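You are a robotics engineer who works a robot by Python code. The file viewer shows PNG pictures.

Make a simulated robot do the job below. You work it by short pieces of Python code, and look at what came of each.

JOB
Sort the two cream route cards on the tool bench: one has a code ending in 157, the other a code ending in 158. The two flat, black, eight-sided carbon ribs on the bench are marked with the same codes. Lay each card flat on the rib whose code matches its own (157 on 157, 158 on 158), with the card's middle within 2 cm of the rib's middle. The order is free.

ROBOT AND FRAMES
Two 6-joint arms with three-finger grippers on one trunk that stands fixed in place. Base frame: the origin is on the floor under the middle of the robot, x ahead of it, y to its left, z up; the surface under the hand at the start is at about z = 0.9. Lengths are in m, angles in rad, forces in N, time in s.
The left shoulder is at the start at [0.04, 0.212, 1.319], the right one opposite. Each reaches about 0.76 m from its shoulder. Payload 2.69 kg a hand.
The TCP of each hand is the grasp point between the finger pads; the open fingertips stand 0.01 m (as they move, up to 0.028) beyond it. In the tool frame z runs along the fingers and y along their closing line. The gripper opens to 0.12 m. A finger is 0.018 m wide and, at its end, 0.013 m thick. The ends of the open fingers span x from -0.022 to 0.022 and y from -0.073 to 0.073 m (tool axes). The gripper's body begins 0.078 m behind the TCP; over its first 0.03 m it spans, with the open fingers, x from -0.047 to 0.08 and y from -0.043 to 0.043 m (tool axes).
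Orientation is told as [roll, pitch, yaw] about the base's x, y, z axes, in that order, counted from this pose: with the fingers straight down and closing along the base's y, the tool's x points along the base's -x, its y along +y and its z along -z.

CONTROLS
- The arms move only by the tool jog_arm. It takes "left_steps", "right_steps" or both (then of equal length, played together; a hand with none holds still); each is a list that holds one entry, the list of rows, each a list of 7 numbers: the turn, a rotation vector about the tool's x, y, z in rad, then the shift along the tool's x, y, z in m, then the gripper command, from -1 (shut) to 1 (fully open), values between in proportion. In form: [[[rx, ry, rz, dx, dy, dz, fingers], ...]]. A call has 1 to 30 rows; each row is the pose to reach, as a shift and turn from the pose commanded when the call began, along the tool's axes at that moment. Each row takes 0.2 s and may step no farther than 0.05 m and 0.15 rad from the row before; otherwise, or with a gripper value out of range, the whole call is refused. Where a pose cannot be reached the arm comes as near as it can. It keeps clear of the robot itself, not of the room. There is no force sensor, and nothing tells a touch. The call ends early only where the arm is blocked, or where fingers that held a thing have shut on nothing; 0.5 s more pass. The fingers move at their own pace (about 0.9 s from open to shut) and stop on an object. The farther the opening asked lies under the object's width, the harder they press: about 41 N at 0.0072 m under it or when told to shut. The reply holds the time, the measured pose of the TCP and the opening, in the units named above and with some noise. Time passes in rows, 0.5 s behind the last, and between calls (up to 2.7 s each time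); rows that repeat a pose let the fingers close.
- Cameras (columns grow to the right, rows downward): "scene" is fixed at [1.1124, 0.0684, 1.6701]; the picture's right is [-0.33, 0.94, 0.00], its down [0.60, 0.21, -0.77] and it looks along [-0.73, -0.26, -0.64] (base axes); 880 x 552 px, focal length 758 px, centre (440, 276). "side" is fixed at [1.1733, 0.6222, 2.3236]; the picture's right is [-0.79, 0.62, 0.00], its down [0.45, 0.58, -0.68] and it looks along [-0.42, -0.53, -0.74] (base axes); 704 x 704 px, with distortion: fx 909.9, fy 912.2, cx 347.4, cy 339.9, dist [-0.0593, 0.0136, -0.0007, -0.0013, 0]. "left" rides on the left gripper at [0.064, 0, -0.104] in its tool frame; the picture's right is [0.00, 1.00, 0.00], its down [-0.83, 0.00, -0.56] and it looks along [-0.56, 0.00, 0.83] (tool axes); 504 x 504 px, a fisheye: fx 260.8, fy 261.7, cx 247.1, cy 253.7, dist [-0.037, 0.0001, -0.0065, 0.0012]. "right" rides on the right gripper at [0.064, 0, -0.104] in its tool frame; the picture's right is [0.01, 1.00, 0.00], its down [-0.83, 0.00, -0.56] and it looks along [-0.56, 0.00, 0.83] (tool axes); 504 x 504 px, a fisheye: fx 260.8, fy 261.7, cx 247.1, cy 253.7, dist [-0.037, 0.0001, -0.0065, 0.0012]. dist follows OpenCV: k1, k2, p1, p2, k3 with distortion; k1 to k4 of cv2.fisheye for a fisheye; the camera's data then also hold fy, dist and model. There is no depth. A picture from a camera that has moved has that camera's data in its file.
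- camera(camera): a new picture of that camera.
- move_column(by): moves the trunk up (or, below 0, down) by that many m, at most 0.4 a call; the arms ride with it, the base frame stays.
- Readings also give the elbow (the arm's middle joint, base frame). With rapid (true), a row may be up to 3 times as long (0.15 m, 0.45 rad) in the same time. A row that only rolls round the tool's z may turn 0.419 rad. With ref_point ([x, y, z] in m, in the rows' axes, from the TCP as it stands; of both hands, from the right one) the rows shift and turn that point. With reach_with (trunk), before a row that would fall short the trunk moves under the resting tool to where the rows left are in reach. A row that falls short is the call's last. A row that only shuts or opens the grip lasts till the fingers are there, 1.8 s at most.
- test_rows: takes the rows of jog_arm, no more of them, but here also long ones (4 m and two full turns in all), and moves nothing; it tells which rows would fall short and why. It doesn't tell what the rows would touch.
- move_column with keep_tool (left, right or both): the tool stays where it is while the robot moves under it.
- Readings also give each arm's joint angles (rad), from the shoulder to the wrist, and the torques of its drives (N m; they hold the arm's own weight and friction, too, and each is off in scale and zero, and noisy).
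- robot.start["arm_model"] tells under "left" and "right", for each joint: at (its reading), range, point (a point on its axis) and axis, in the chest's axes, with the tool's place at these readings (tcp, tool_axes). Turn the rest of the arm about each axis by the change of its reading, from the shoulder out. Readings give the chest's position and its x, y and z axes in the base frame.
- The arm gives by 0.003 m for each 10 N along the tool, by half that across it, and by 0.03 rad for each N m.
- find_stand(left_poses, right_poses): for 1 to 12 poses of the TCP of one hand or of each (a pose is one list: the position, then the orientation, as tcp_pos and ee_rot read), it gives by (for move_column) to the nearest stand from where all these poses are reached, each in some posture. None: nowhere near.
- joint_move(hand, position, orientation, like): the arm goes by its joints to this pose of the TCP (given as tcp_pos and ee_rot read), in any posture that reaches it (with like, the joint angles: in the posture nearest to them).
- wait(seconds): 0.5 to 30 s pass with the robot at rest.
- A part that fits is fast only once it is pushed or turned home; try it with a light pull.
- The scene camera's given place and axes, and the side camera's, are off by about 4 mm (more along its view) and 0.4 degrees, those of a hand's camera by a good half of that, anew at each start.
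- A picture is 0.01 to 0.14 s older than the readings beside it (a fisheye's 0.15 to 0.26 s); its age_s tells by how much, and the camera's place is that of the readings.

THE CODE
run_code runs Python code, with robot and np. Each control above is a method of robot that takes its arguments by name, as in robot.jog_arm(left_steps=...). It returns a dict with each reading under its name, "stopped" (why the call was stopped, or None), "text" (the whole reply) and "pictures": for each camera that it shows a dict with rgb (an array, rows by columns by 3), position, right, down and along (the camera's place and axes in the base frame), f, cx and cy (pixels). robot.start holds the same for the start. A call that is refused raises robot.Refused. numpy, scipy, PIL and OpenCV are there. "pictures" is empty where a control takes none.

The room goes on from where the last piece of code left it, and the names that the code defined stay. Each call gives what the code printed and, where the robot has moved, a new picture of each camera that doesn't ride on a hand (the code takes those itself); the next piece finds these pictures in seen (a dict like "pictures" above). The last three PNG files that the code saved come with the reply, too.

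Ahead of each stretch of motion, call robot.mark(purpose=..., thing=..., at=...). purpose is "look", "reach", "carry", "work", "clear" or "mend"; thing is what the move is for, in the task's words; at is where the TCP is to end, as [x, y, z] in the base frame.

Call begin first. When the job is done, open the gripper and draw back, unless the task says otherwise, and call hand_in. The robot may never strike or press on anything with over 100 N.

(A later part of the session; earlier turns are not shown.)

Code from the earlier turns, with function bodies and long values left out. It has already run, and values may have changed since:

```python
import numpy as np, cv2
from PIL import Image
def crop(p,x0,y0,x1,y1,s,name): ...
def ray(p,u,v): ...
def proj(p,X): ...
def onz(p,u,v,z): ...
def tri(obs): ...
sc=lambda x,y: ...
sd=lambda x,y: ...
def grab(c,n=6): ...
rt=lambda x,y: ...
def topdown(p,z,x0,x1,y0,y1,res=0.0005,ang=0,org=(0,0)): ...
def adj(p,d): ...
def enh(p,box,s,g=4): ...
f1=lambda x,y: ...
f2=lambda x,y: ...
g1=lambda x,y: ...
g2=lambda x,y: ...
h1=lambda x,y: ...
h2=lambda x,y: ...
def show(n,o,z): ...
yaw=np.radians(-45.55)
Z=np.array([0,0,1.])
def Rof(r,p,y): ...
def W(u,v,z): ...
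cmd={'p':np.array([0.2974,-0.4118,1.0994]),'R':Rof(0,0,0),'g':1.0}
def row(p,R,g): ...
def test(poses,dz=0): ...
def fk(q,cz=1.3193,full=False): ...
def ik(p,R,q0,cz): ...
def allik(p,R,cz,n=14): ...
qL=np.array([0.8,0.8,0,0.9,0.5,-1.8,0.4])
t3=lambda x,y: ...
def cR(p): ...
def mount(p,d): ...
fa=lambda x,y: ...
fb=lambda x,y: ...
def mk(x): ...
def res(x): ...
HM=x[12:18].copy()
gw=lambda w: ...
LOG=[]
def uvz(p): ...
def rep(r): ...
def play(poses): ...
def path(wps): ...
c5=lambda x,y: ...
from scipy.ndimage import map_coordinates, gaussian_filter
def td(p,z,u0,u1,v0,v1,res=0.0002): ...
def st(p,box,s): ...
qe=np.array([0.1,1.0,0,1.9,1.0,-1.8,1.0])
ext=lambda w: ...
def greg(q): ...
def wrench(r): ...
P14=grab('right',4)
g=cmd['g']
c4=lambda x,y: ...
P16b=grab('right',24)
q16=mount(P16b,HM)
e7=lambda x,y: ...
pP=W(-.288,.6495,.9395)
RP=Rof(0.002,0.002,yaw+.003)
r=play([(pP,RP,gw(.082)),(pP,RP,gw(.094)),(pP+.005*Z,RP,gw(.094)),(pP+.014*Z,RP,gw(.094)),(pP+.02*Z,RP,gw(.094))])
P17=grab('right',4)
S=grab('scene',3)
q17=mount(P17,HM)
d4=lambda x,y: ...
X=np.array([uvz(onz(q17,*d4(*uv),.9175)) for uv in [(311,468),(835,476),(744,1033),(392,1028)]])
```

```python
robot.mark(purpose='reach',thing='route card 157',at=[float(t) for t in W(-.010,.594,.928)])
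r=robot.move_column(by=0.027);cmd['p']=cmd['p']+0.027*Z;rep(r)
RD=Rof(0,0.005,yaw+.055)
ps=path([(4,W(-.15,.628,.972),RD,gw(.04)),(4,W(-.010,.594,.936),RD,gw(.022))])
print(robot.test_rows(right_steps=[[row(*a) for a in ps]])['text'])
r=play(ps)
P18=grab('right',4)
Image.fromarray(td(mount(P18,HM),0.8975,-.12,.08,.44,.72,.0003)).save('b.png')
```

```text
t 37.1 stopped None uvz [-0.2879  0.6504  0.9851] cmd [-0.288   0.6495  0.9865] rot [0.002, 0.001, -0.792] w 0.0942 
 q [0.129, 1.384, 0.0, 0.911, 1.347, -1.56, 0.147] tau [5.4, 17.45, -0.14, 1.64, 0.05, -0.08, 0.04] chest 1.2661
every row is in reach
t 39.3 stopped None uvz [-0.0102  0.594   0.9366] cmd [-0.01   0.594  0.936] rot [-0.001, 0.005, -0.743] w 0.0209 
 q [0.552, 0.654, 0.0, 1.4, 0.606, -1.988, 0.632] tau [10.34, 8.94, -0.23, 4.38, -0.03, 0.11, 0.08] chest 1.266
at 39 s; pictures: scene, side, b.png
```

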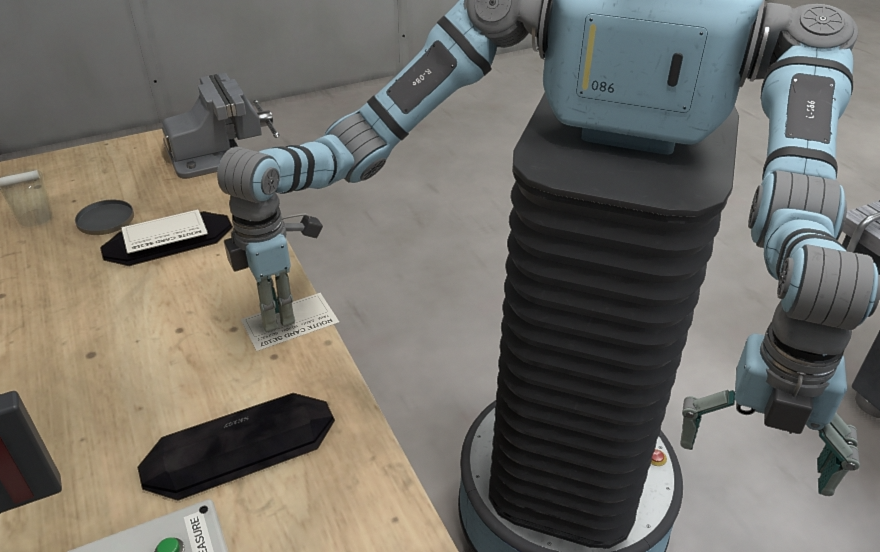

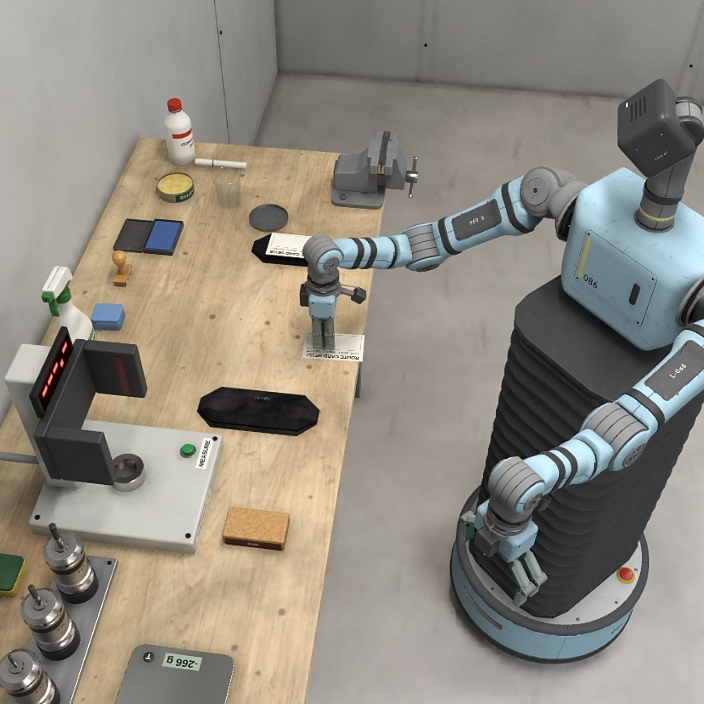

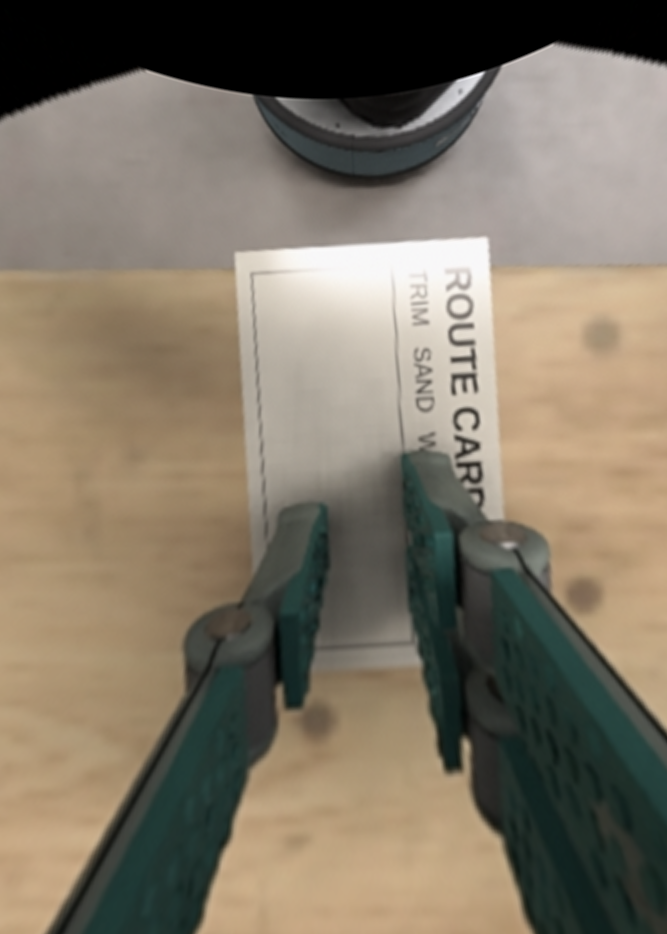

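```python
robot.mark(purpose='work',thing='route card 157',at=[float(t) for t in W(-.032,.553,.928)])
ps=path([(3,W(-.010,.594,.9258),RD,gw(.022)),(5,W(-.032,.553,.9255),RD,gw(.022))])
print(robot.test_rows(right_steps=[[row(*a) for a in ps]])['text'])
r=play(ps);print(wrench(r))
P19=grab('right',4)
Image.fromarray(td(mount(P19,HM),0.8975,-.12,.08,.44,.72,.0003)).save('b.png')
```

```text
every row is in reach
t 41.2 stopped None uvz [-0.0312  0.5535  0.9275] cmd [-0.032   0.553   0.9255] rot [0.004, -0.004, -0.744] w 0.0209 
 q [0.335, 0.759, 0.0, 1.66, 0.784, -1.965, 0.81] tau [5.3, 7.34, -0.26, 1.99, 0.33, -0.88, -0.01] chest 1.2656
[ 1.9031  3.4517  7.0569  0.0087 -0.03   -0.0098]
at 41 s; pictures: scene, side, b.png
```

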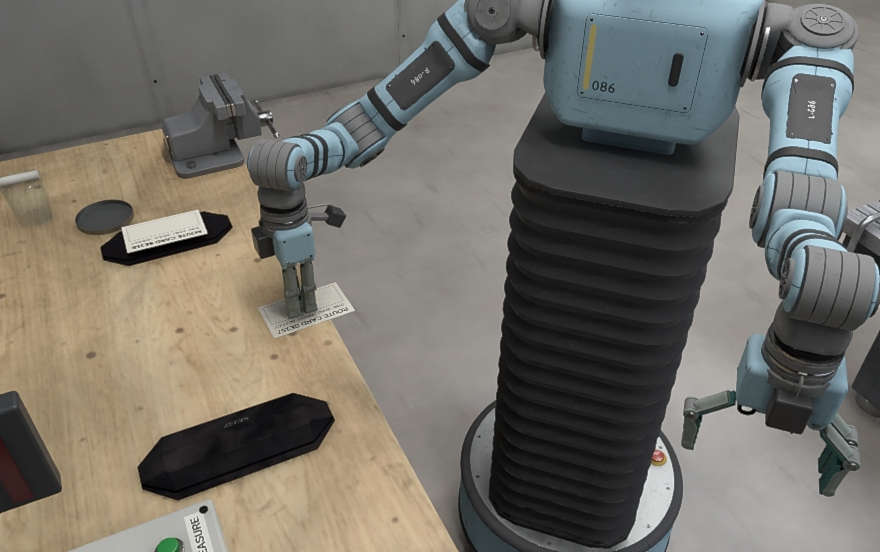

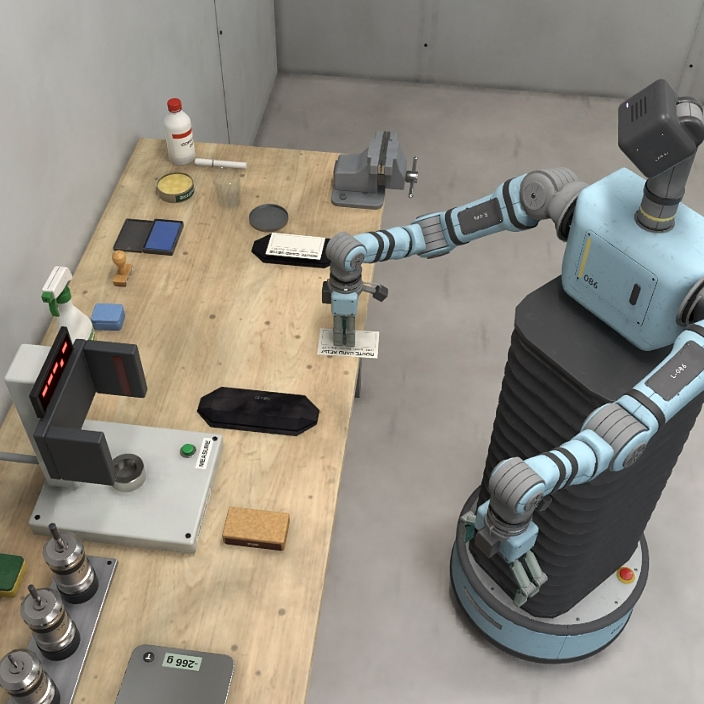

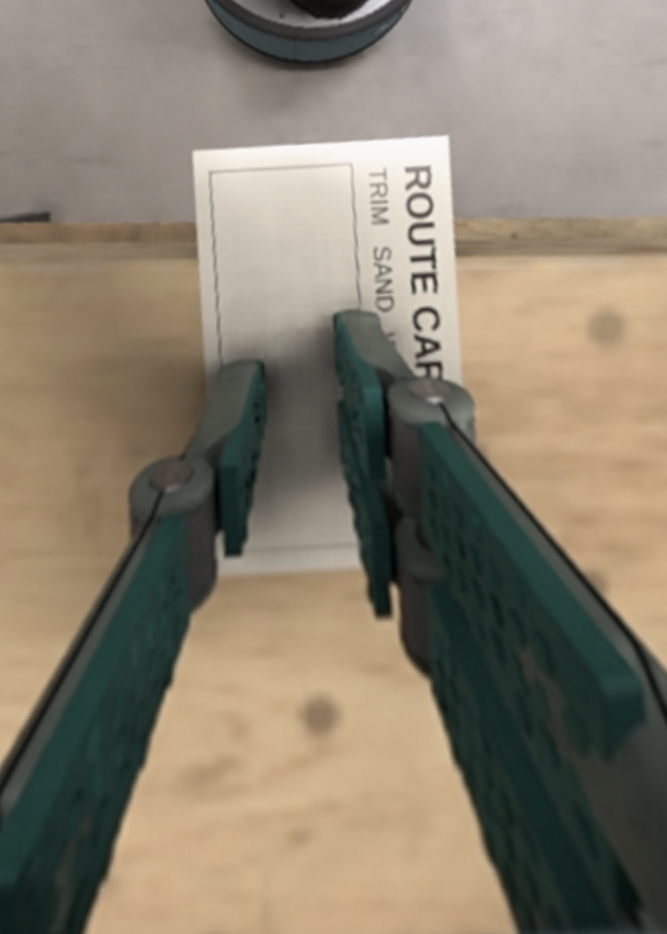

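```python
RG=Rof(0,-.22,yaw+.058)
robot.mark(purpose='reach',thing='route card 157',at=[float(t) for t in W(-.0235,.485,.916)])
ps=path([(2,W(-.031,.553,.937),RD,gw(.022)),(2,W(-.027,.518,.939),Rof(0,-.12,yaw+.058),gw(.065)),(2,W(-.0237,.485,.929),RG,gw(.094))])
t=robot.test_rows(right_steps=[[row(*a) for a in ps]])['text'];print(t)
if 'every row' in t:
    r=play(ps)
    P20=grab('right',4);crop(P20,100,100,400,380,4,'a.png')
    Image.fromarray(td(mount(P20,HM),0.8975,-.10,.06,.44,.64,.0002)).save('b.png')
```

```text
every row is in reach
t 43.1 stopped None uvz [-0.0238  0.4858  0.9287] cmd [-0.0237  0.485   0.929 ] rot [0.003, -0.219, -0.737] w 0.0941 
 q [0.054, 0.723, 0.0, 2.176, 0.625, -1.965, 1.084] tau [6.72, 7.67, -0.32, 3.79, -0.4, 0.18, 0.0] chest 1.2659
at 43 s; pictures: scene, side, a.png, b.png
```

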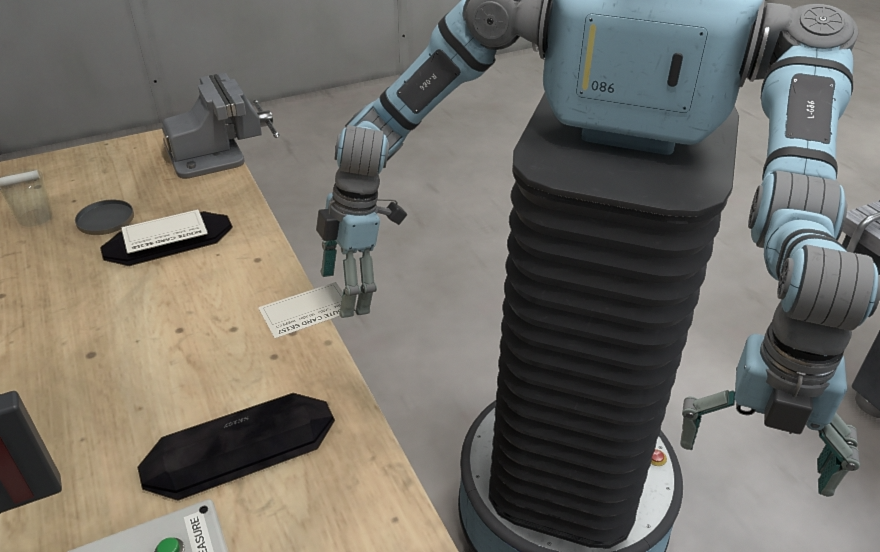

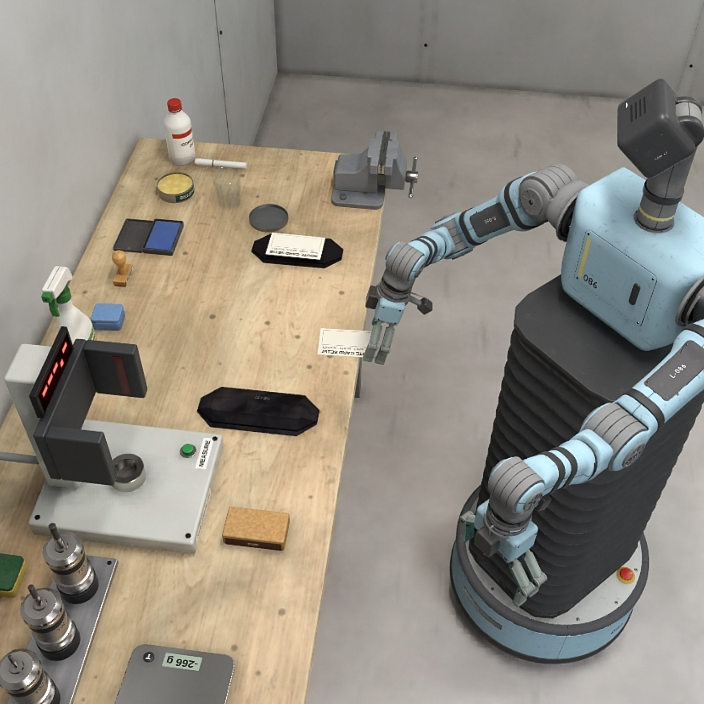

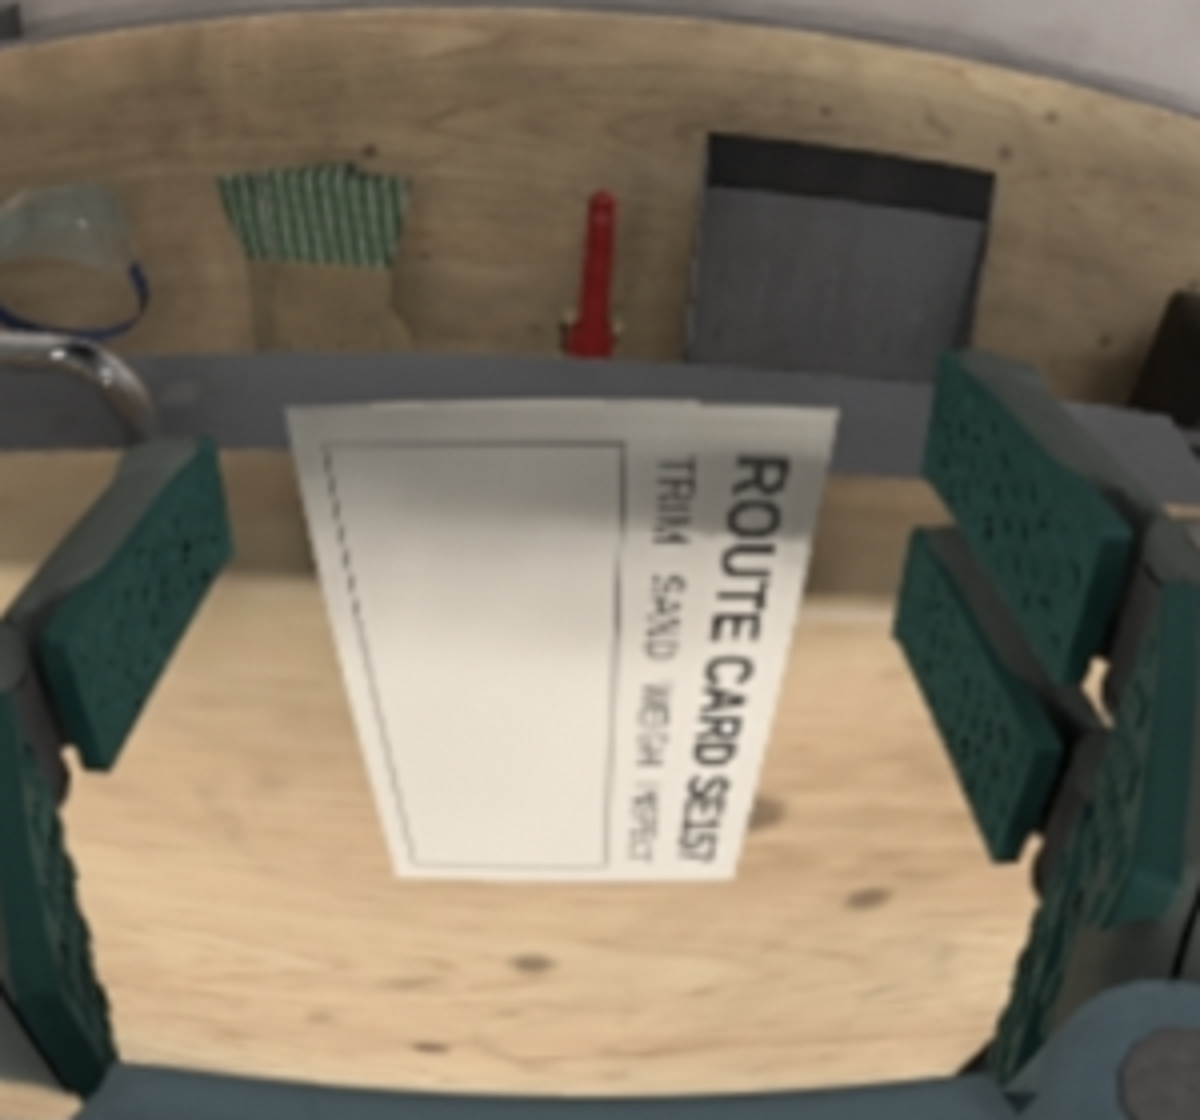

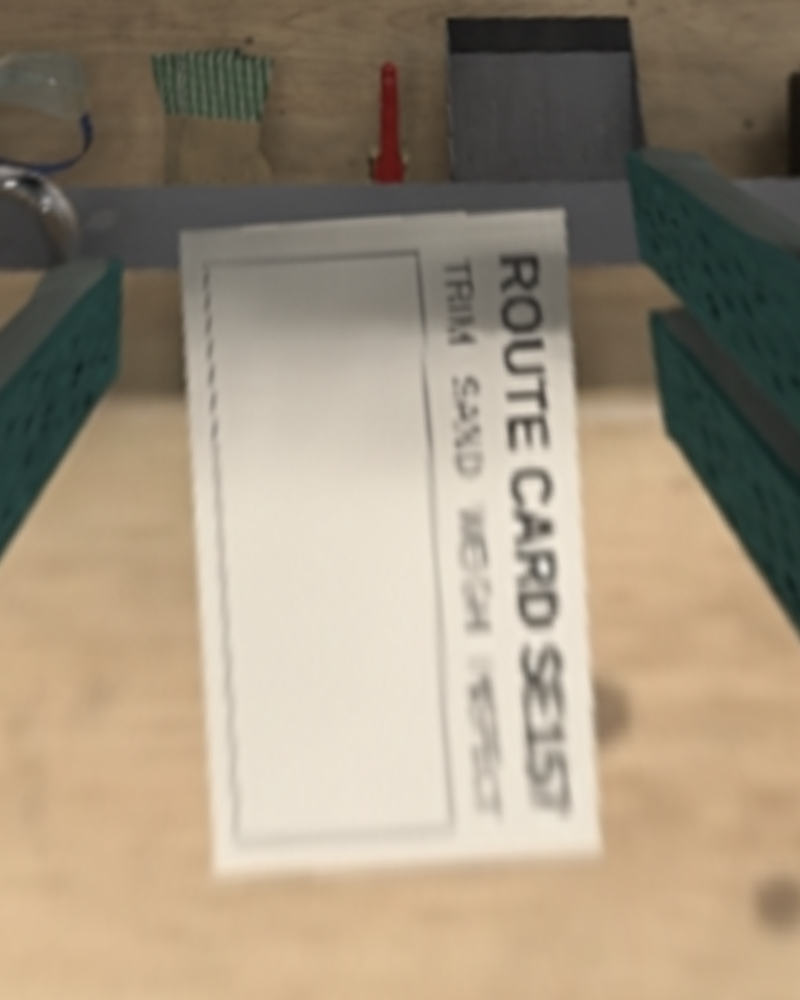

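```python
RG=Rof(-0.002,-.22,yaw+.056)
pG=W(-.0252,.4895,.9157)
robot.mark(purpose='reach',thing='route card 157',at=[float(t) for t in pG])
r=play([(W(-.0245,.4875,.924),RG,gw(.094)),(W(-.0252,.4892,.9175),RG,gw(.094)),(pG,RG,gw(.087)),(pG,RG,gw(.079)),(pG,RG,gw(.071))]);print(wrench(r))
P21=grab('right',4);crop(P21,100,140,400,380,4,'a.png')
```

```text
t 44.9 stopped None uvz [-0.0253  0.4904  0.9163] cmd [-0.0252  0.4895  0.9157] rot [0.002, -0.218, -0.737] w 0.0759 
 q [0.035, 0.712, 0.0, 2.135, 0.6, -1.916, 1.052] tau [6.27, 8.41, -0.38, 3.67, -0.36, 0.34, 0.0] chest 1.2659
[ 0.1545 -1.644  -1.1187  0.0271 -0.1382 -0.03  ]
at 45 s; pictures: scene, side, a.png
```

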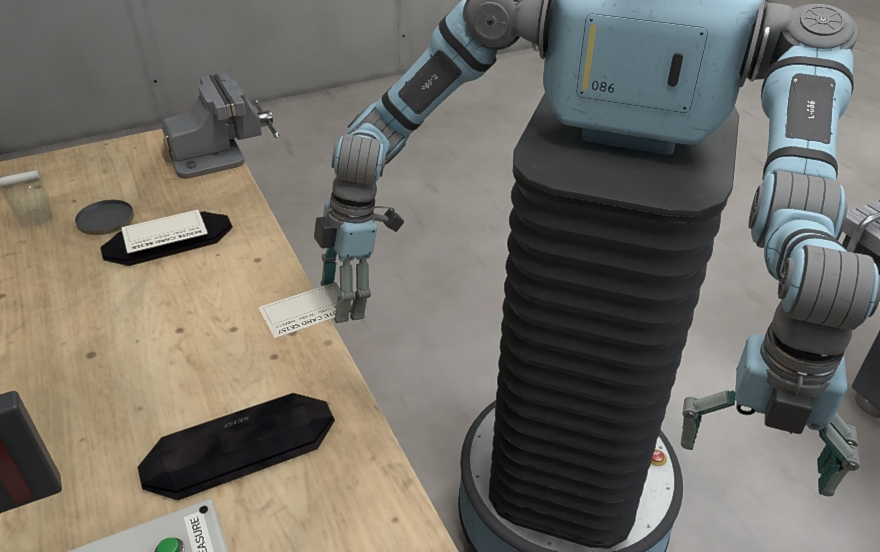

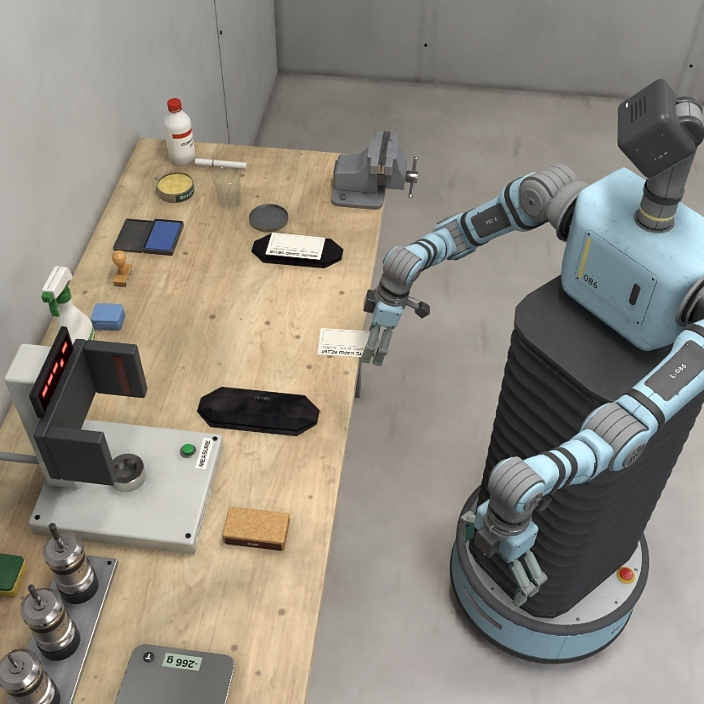

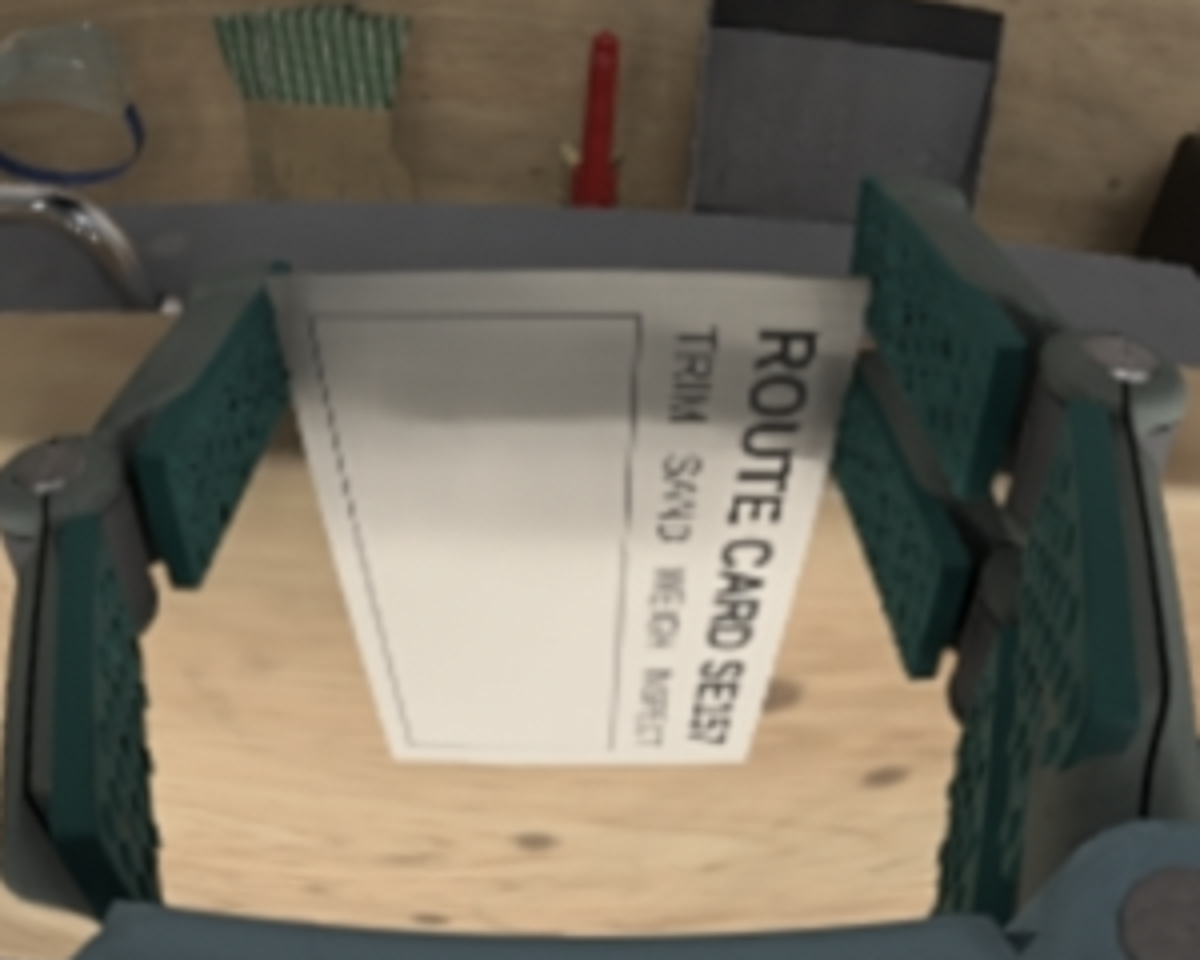

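```python
g=cmd['g'];RP=Rof(-0.002,-.22,yaw+.01)
robot.mark(purpose='carry',thing='route card 157',at=[float(t) for t in W(.19,.643,.934)])
ps=path([(3,W(-.026,.4905,.936),RG,g),(3,W(-.016,.555,.947),RG,g),(3,W(.04,.615,.958),RG,g),(3,W(.135,.639,.958),RP,g),(3,W(.19,.643,.949),RP,g)])
q=LOG[-1]['right_joint angles'];ok=True
for p,R,_ in ps:
    q,e=ik(p,R,q,1.266);print(uvz(p),q,round(e,4));ok&=e<3e-4
t=robot.test_rows(right_steps=[[row(*a) for a in ps]])['text'];print(t)
if ok and 'every row' in t:
    r=play(ps)
    P22=grab('right',20);crop(P22,100,80,400,380,4,'a.png')
    a=P22['rgb'][110:220,150:340].astype(float).mean(2);a=gaussian_filter(a,.6)
    Image.fromarray(np.clip((a-10)*8,0,255).astype(np.uint8)).resize((190*7,110*7),Image.BICUBIC).save('b.png')
```

```text
[-0.0254  0.4896  0.9199] [ 0.0433  0.7129  0.      2.1407  0.6026 -1.9329  1.0579] 0.0
[-0.0258  0.4899  0.9286] [ 0.0585  0.7328  0.      2.1566  0.6318 -1.9538  1.0771] 0.0
[-0.026   0.4905  0.936 ] [ 0.0732  0.749   0.      2.168   0.6565 -1.9711  1.0922] 0.0
[-0.0247  0.5029  0.9402] [ 0.111   0.7581  0.      2.1226  0.6681 -1.9674  1.066 ] 0.0
[-0.0211  0.5292  0.9436] [ 0.1871  0.7529  0.      2.0112  0.6586 -1.953   0.9875] 0.0
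[-0.016  0.555  0.947] [ 0.2723  0.7308  0.      1.8926  0.6265 -1.9452  0.8985] 0.0
[-0.0042  0.5772  0.9515] [ 0.374   0.677   0.      1.7744  0.557  -1.9549  0.8048] 0.0
[0.0163 0.599  0.956 ] [ 0.4961  0.5954  0.      1.6333  0.4481 -1.9572  0.7044] 0.0
[0.04  0.615 0.958] [ 0.602   0.5144  0.      1.4978  0.3398 -1.9366  0.6308] 0.0
[0.0699 0.6258 0.958 ] [ 0.7035  0.4237  0.      1.3544  0.2248 -1.8965  0.593 ] 0.0
[0.1053 0.6343 0.958 ] [ 0.8152  0.3307  0.      1.1766  0.1125 -1.8285  0.5889] 0.0
[0.135 0.639 0.958] [ 0.9102  0.2629  0.      1.0083  0.0375 -1.7523  0.6007] 0.0
[0.1596 0.6411 0.9557] [ 0.9918  0.2124  0.      0.8437 -0.0124 -1.667   0.6147] 0.0
[0.1809 0.6425 0.9513] [ 1.0826  0.172   0.      0.6435 -0.0517 -1.5565  0.6363] 0.0
[0.19  0.643 0.949] [ 1.1387  0.1556  0.      0.5172 -0.069  -1.4862  0.6493] 0.0
every row is in reach
t 46.9 stopped stopped in row 8 (right hand): the held thing left the tool; the commanded pose is now the measured one uvz [0.0139 0.5963 0.9554] cmd [0.19  0.643 0.949] rot [-0.003, -0.216, -0.736] w 0.079 
 q [0.48, 0.611, 0.0, 1.658, 0.471, -1.967, 0.719] tau [10.4, 7.77, -0.07, 4.21, -0.33, 0.35, 0.08] chest 1.2665
at 47 s; pictures: scene, side, a.png, b.png
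```

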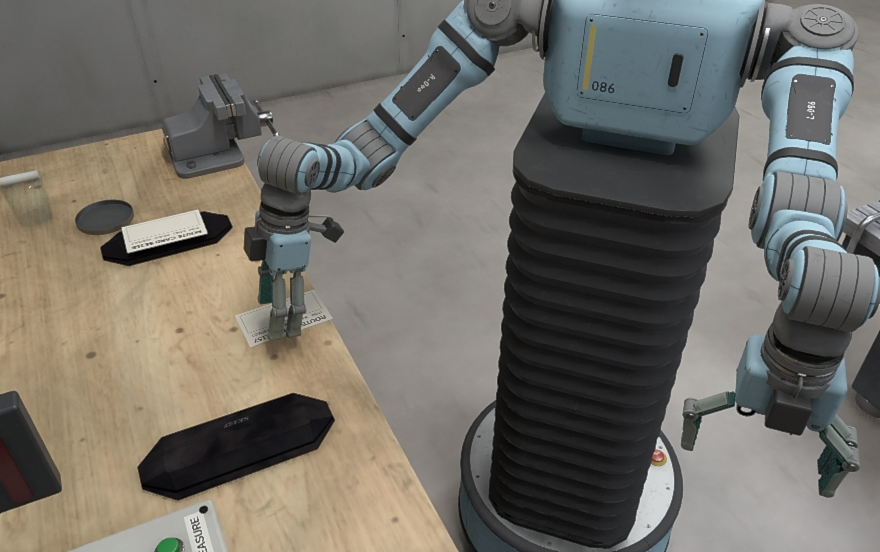

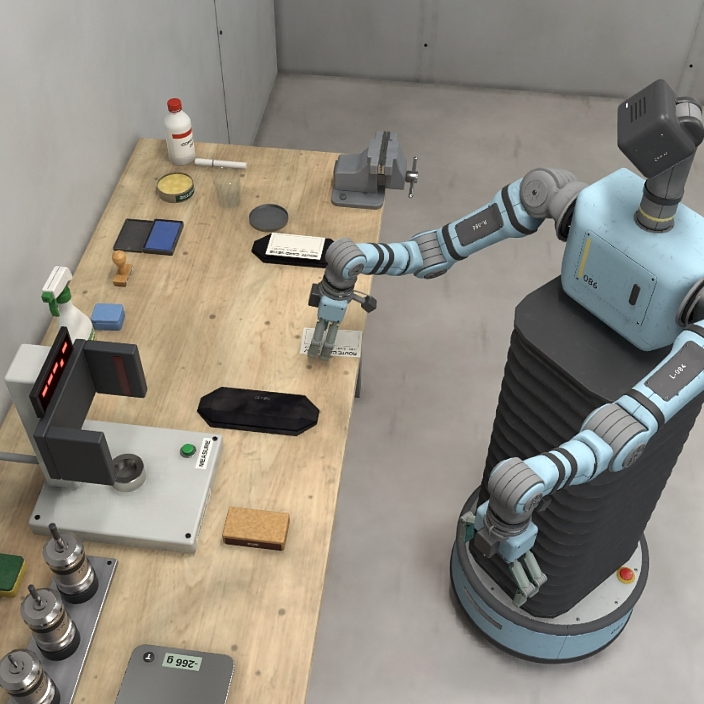

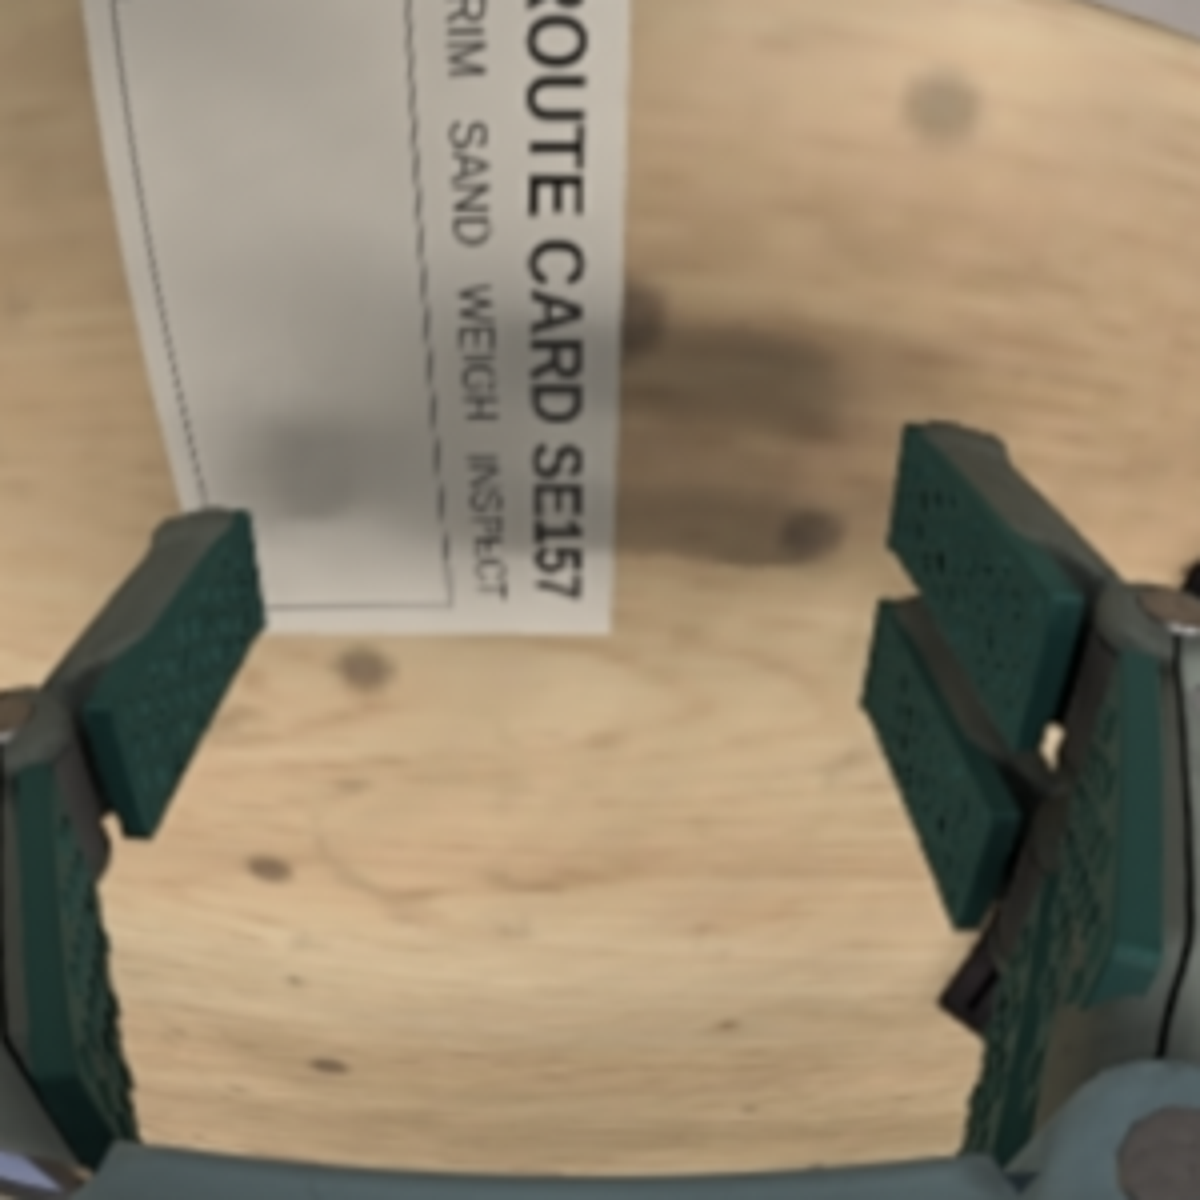

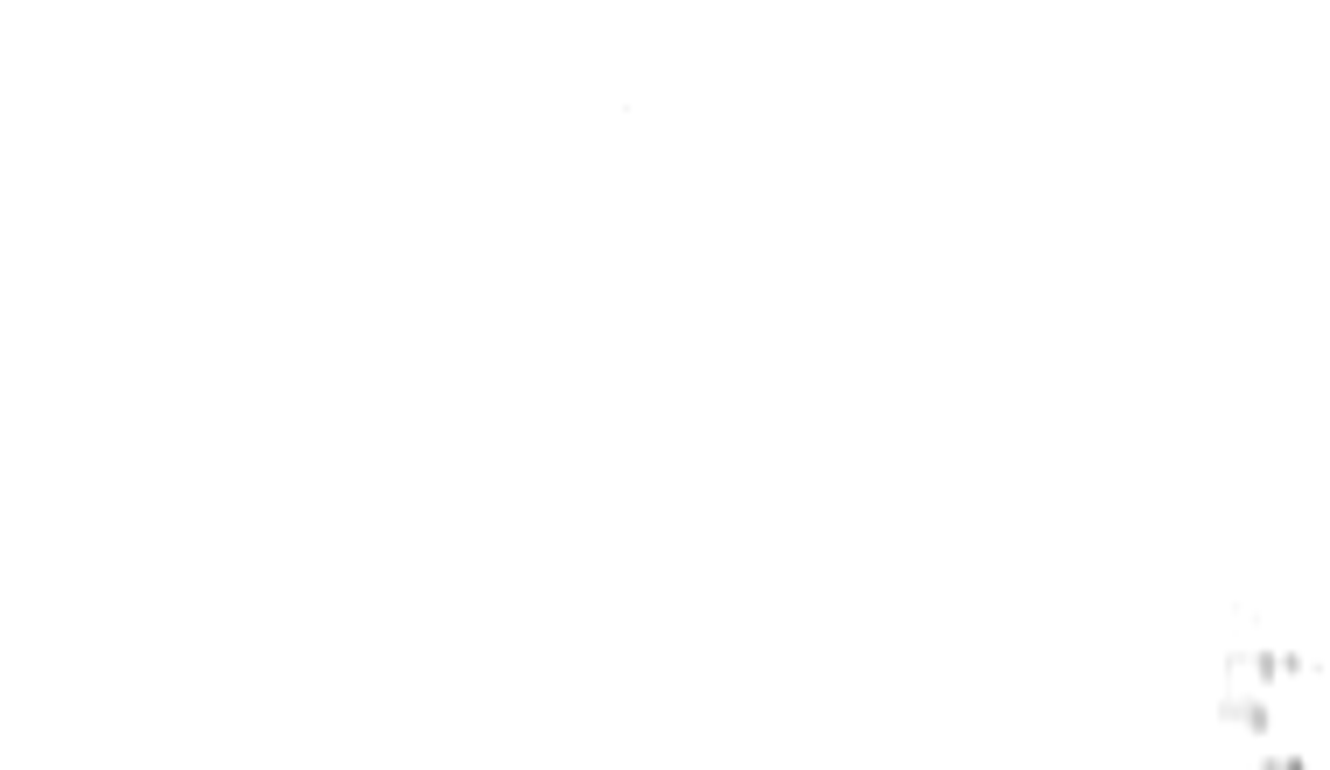

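```python
print(r['text'])
P23=grab('right',4);crop(P23,60,0,440,380,3,'a.png')
Image.fromarray(td(mount(P23,HM),0.8975,-.12,.08,.44,.72,.0003)).save('b.png')
Image.fromarray(np.vstack([np.hstack([st(p,(145,190,205,260),9),st(p,(290,180,350,250),9),st(p,(285,210,345,280),9)]) for p in [P14,P21]])).save('c.png')
```

```text
t: 46.9
left_tcp_pos: [0.5532, 0.2118, 1.0441]
left_ee_rot: [0.002, 0.002, 0.001]
left_width: 0.12
left_joint angles: [1.213, -0.002, 0.0, 0.798, -0.002, -2.011, 0.0]
left_joint torques: [12.63, -0.15, -0.27, 4.9, 0.07, -0.01, -0.04]
left_elbow: [0.3236, 0.2112, 1.1898]
right_tcp_pos: [0.4275, -0.4159, 0.9554]
right_ee_rot: [-0.003, -0.216, -0.736]
right_width: 0.079
right_joint angles: [0.48, 0.611, 0.0, 1.658, 0.471, -1.967, 0.719]
right_joint torques: [10.4, 7.77, -0.07, 4.21, -0.33, 0.35, 0.08]
right_elbow: [0.1736, -0.3806, 1.0659]
right joints allow a turn about the tool's z of: [2.269, -3.665]
trunk travel left (down, up): [-0.393, 0.105]
chest position: [0.0009, 0.0005, 1.2665]
chest axes: [[1.0, 0.0, -0.0012], [0.0, 1.0, -0.0003], [0.0012, 0.0003, 1.0]]
stopped in row 8 (right hand): the held thing left the tool; the commanded pose is now the measured one
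at 47 s; pictures: a.png, b.png, c.png
```

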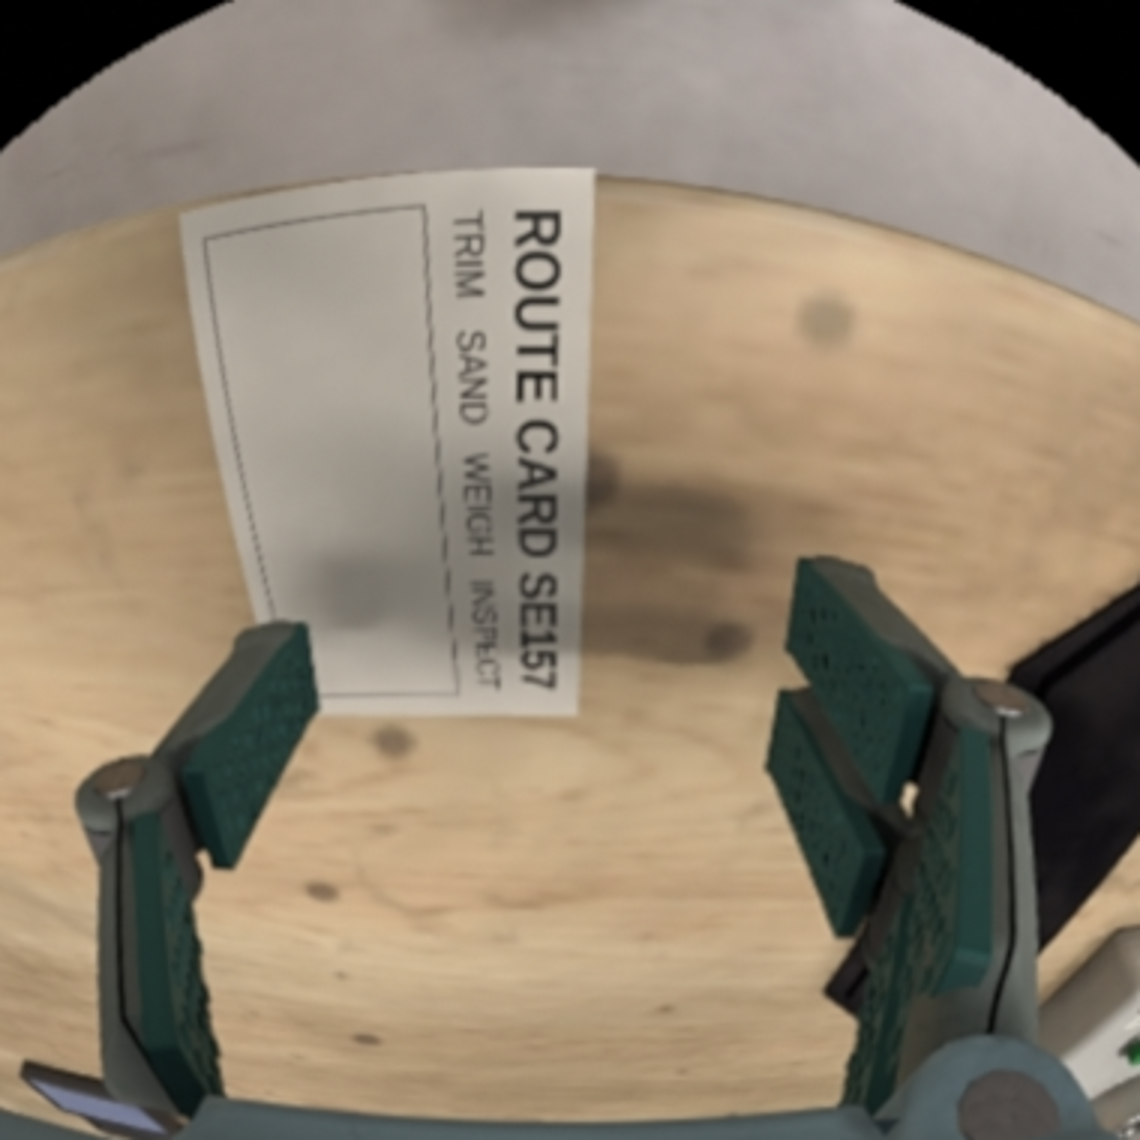

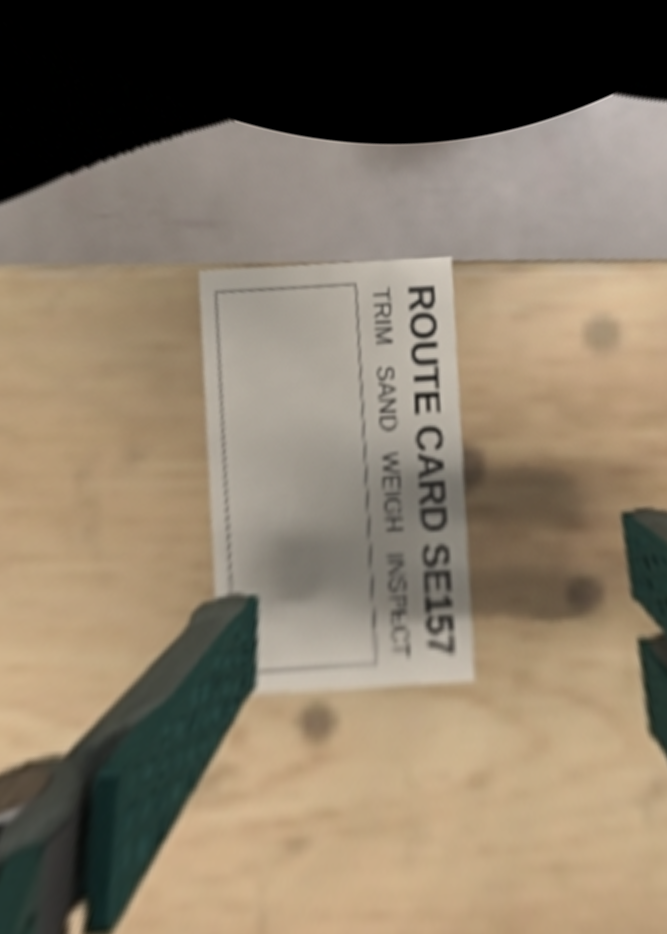

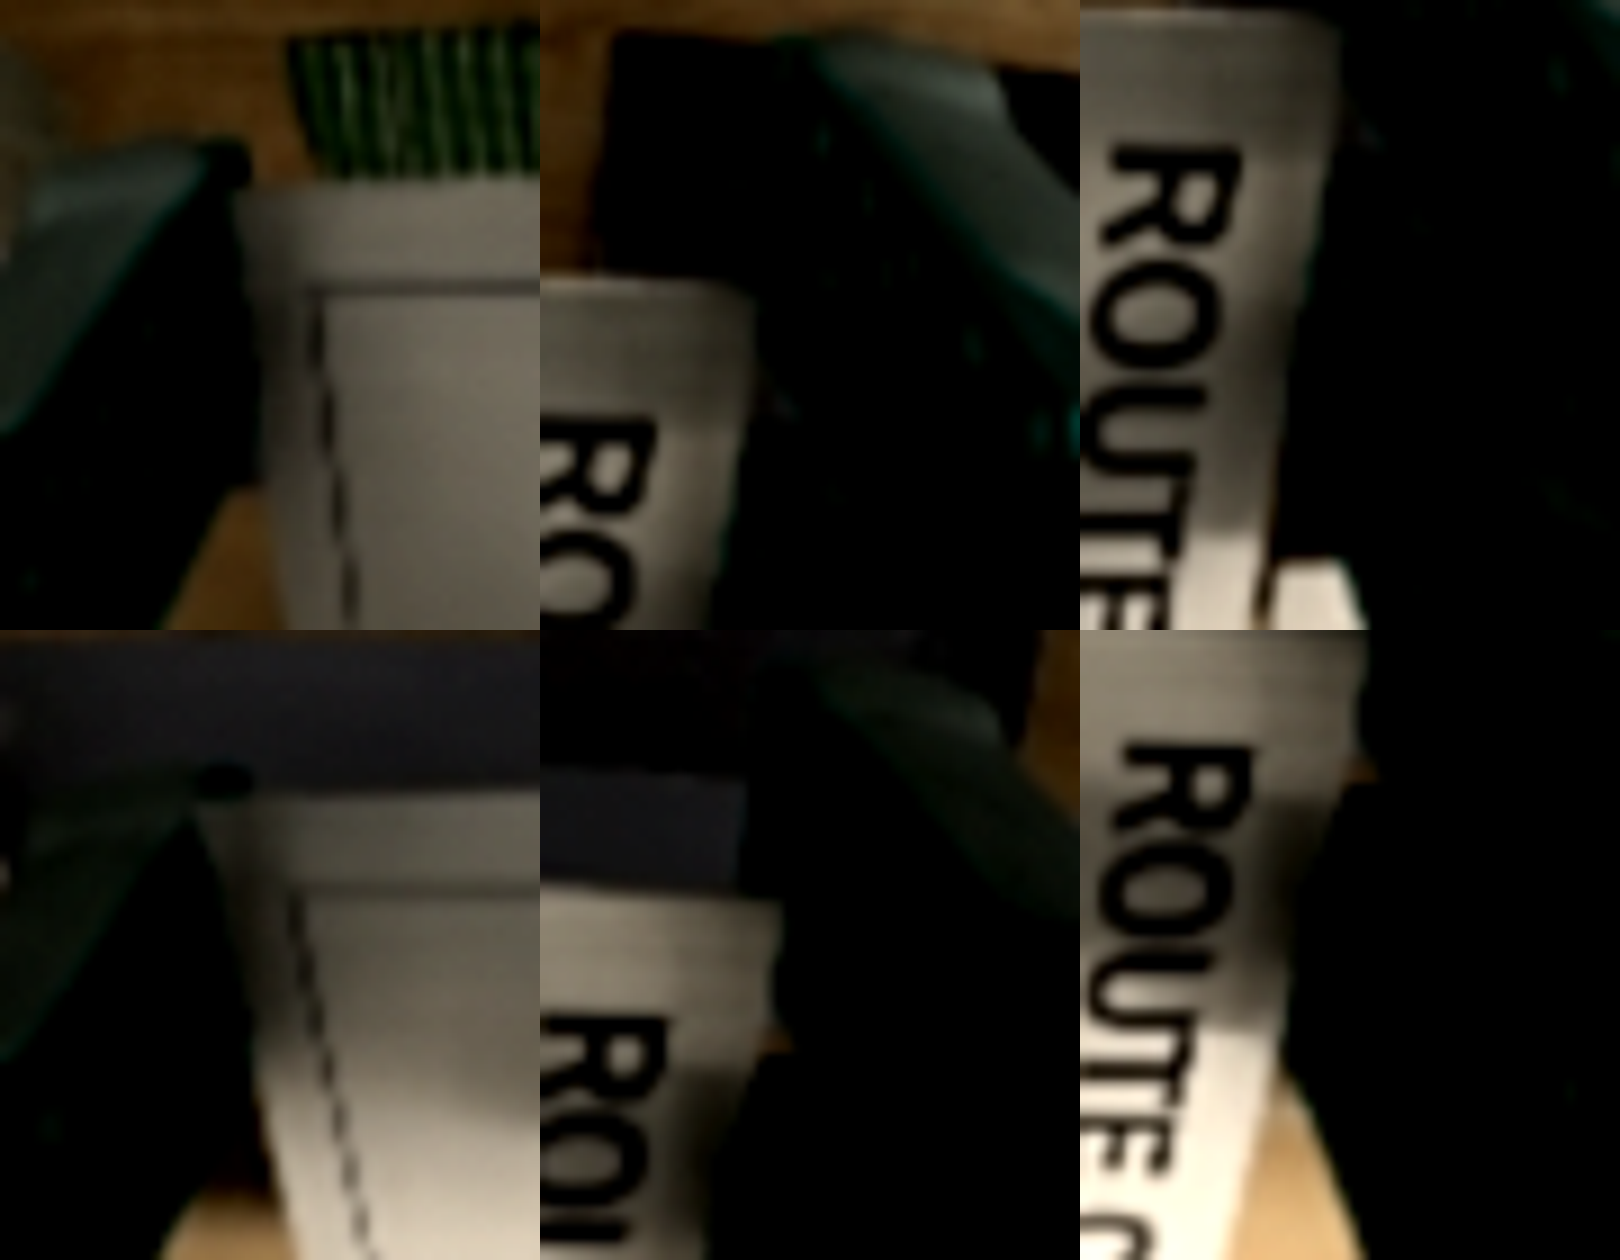

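```python
cmd.update(p=np.array(r['right_tcp_pos']),R=Rof(*r['right_ee_rot']),g=gw(.071))
RD=Rof(0,0.005,yaw+.055)
robot.mark(purpose='mend',thing='route card 157',at=[float(t) for t in W(-.030,.551,.928)])
ps=path([(4,W(-.0178,.601,.936),RD,gw(.022)),(2,W(-.0178,.601,.9258),RD,gw(.022)),(5,W(-.030,.551,.9255),RD,gw(.022))])
t=robot.test_rows(right_steps=[[row(*a) for a in ps]])['text'];print(t)
if 'every row' in t:
    r=play(ps);print(wrench(r))
    P24=grab('right',4)
    Image.fromarray(td(mount(P24,HM),0.8975,-.12,.08,.44,.72,.0003)).save('b.png')
```

```text
every row is in reach
t 49.6 stopped None uvz [-0.0313  0.5509  0.9285] cmd [-0.03    0.551   0.9255] rot [0.001, 0.0, -0.742] w 0.0217 
 q [0.33, 0.757, 0.0, 1.674, 0.785, -1.974, 0.822] tau [6.57, 8.18, -0.27, 2.42, 0.34, -0.64, -0.01] chest 1.2653
[ 1.8845  2.7246  4.0404 -0.0107 -0.1796 -0.0094]
at 50 s; pictures: scene, side, b.png
```

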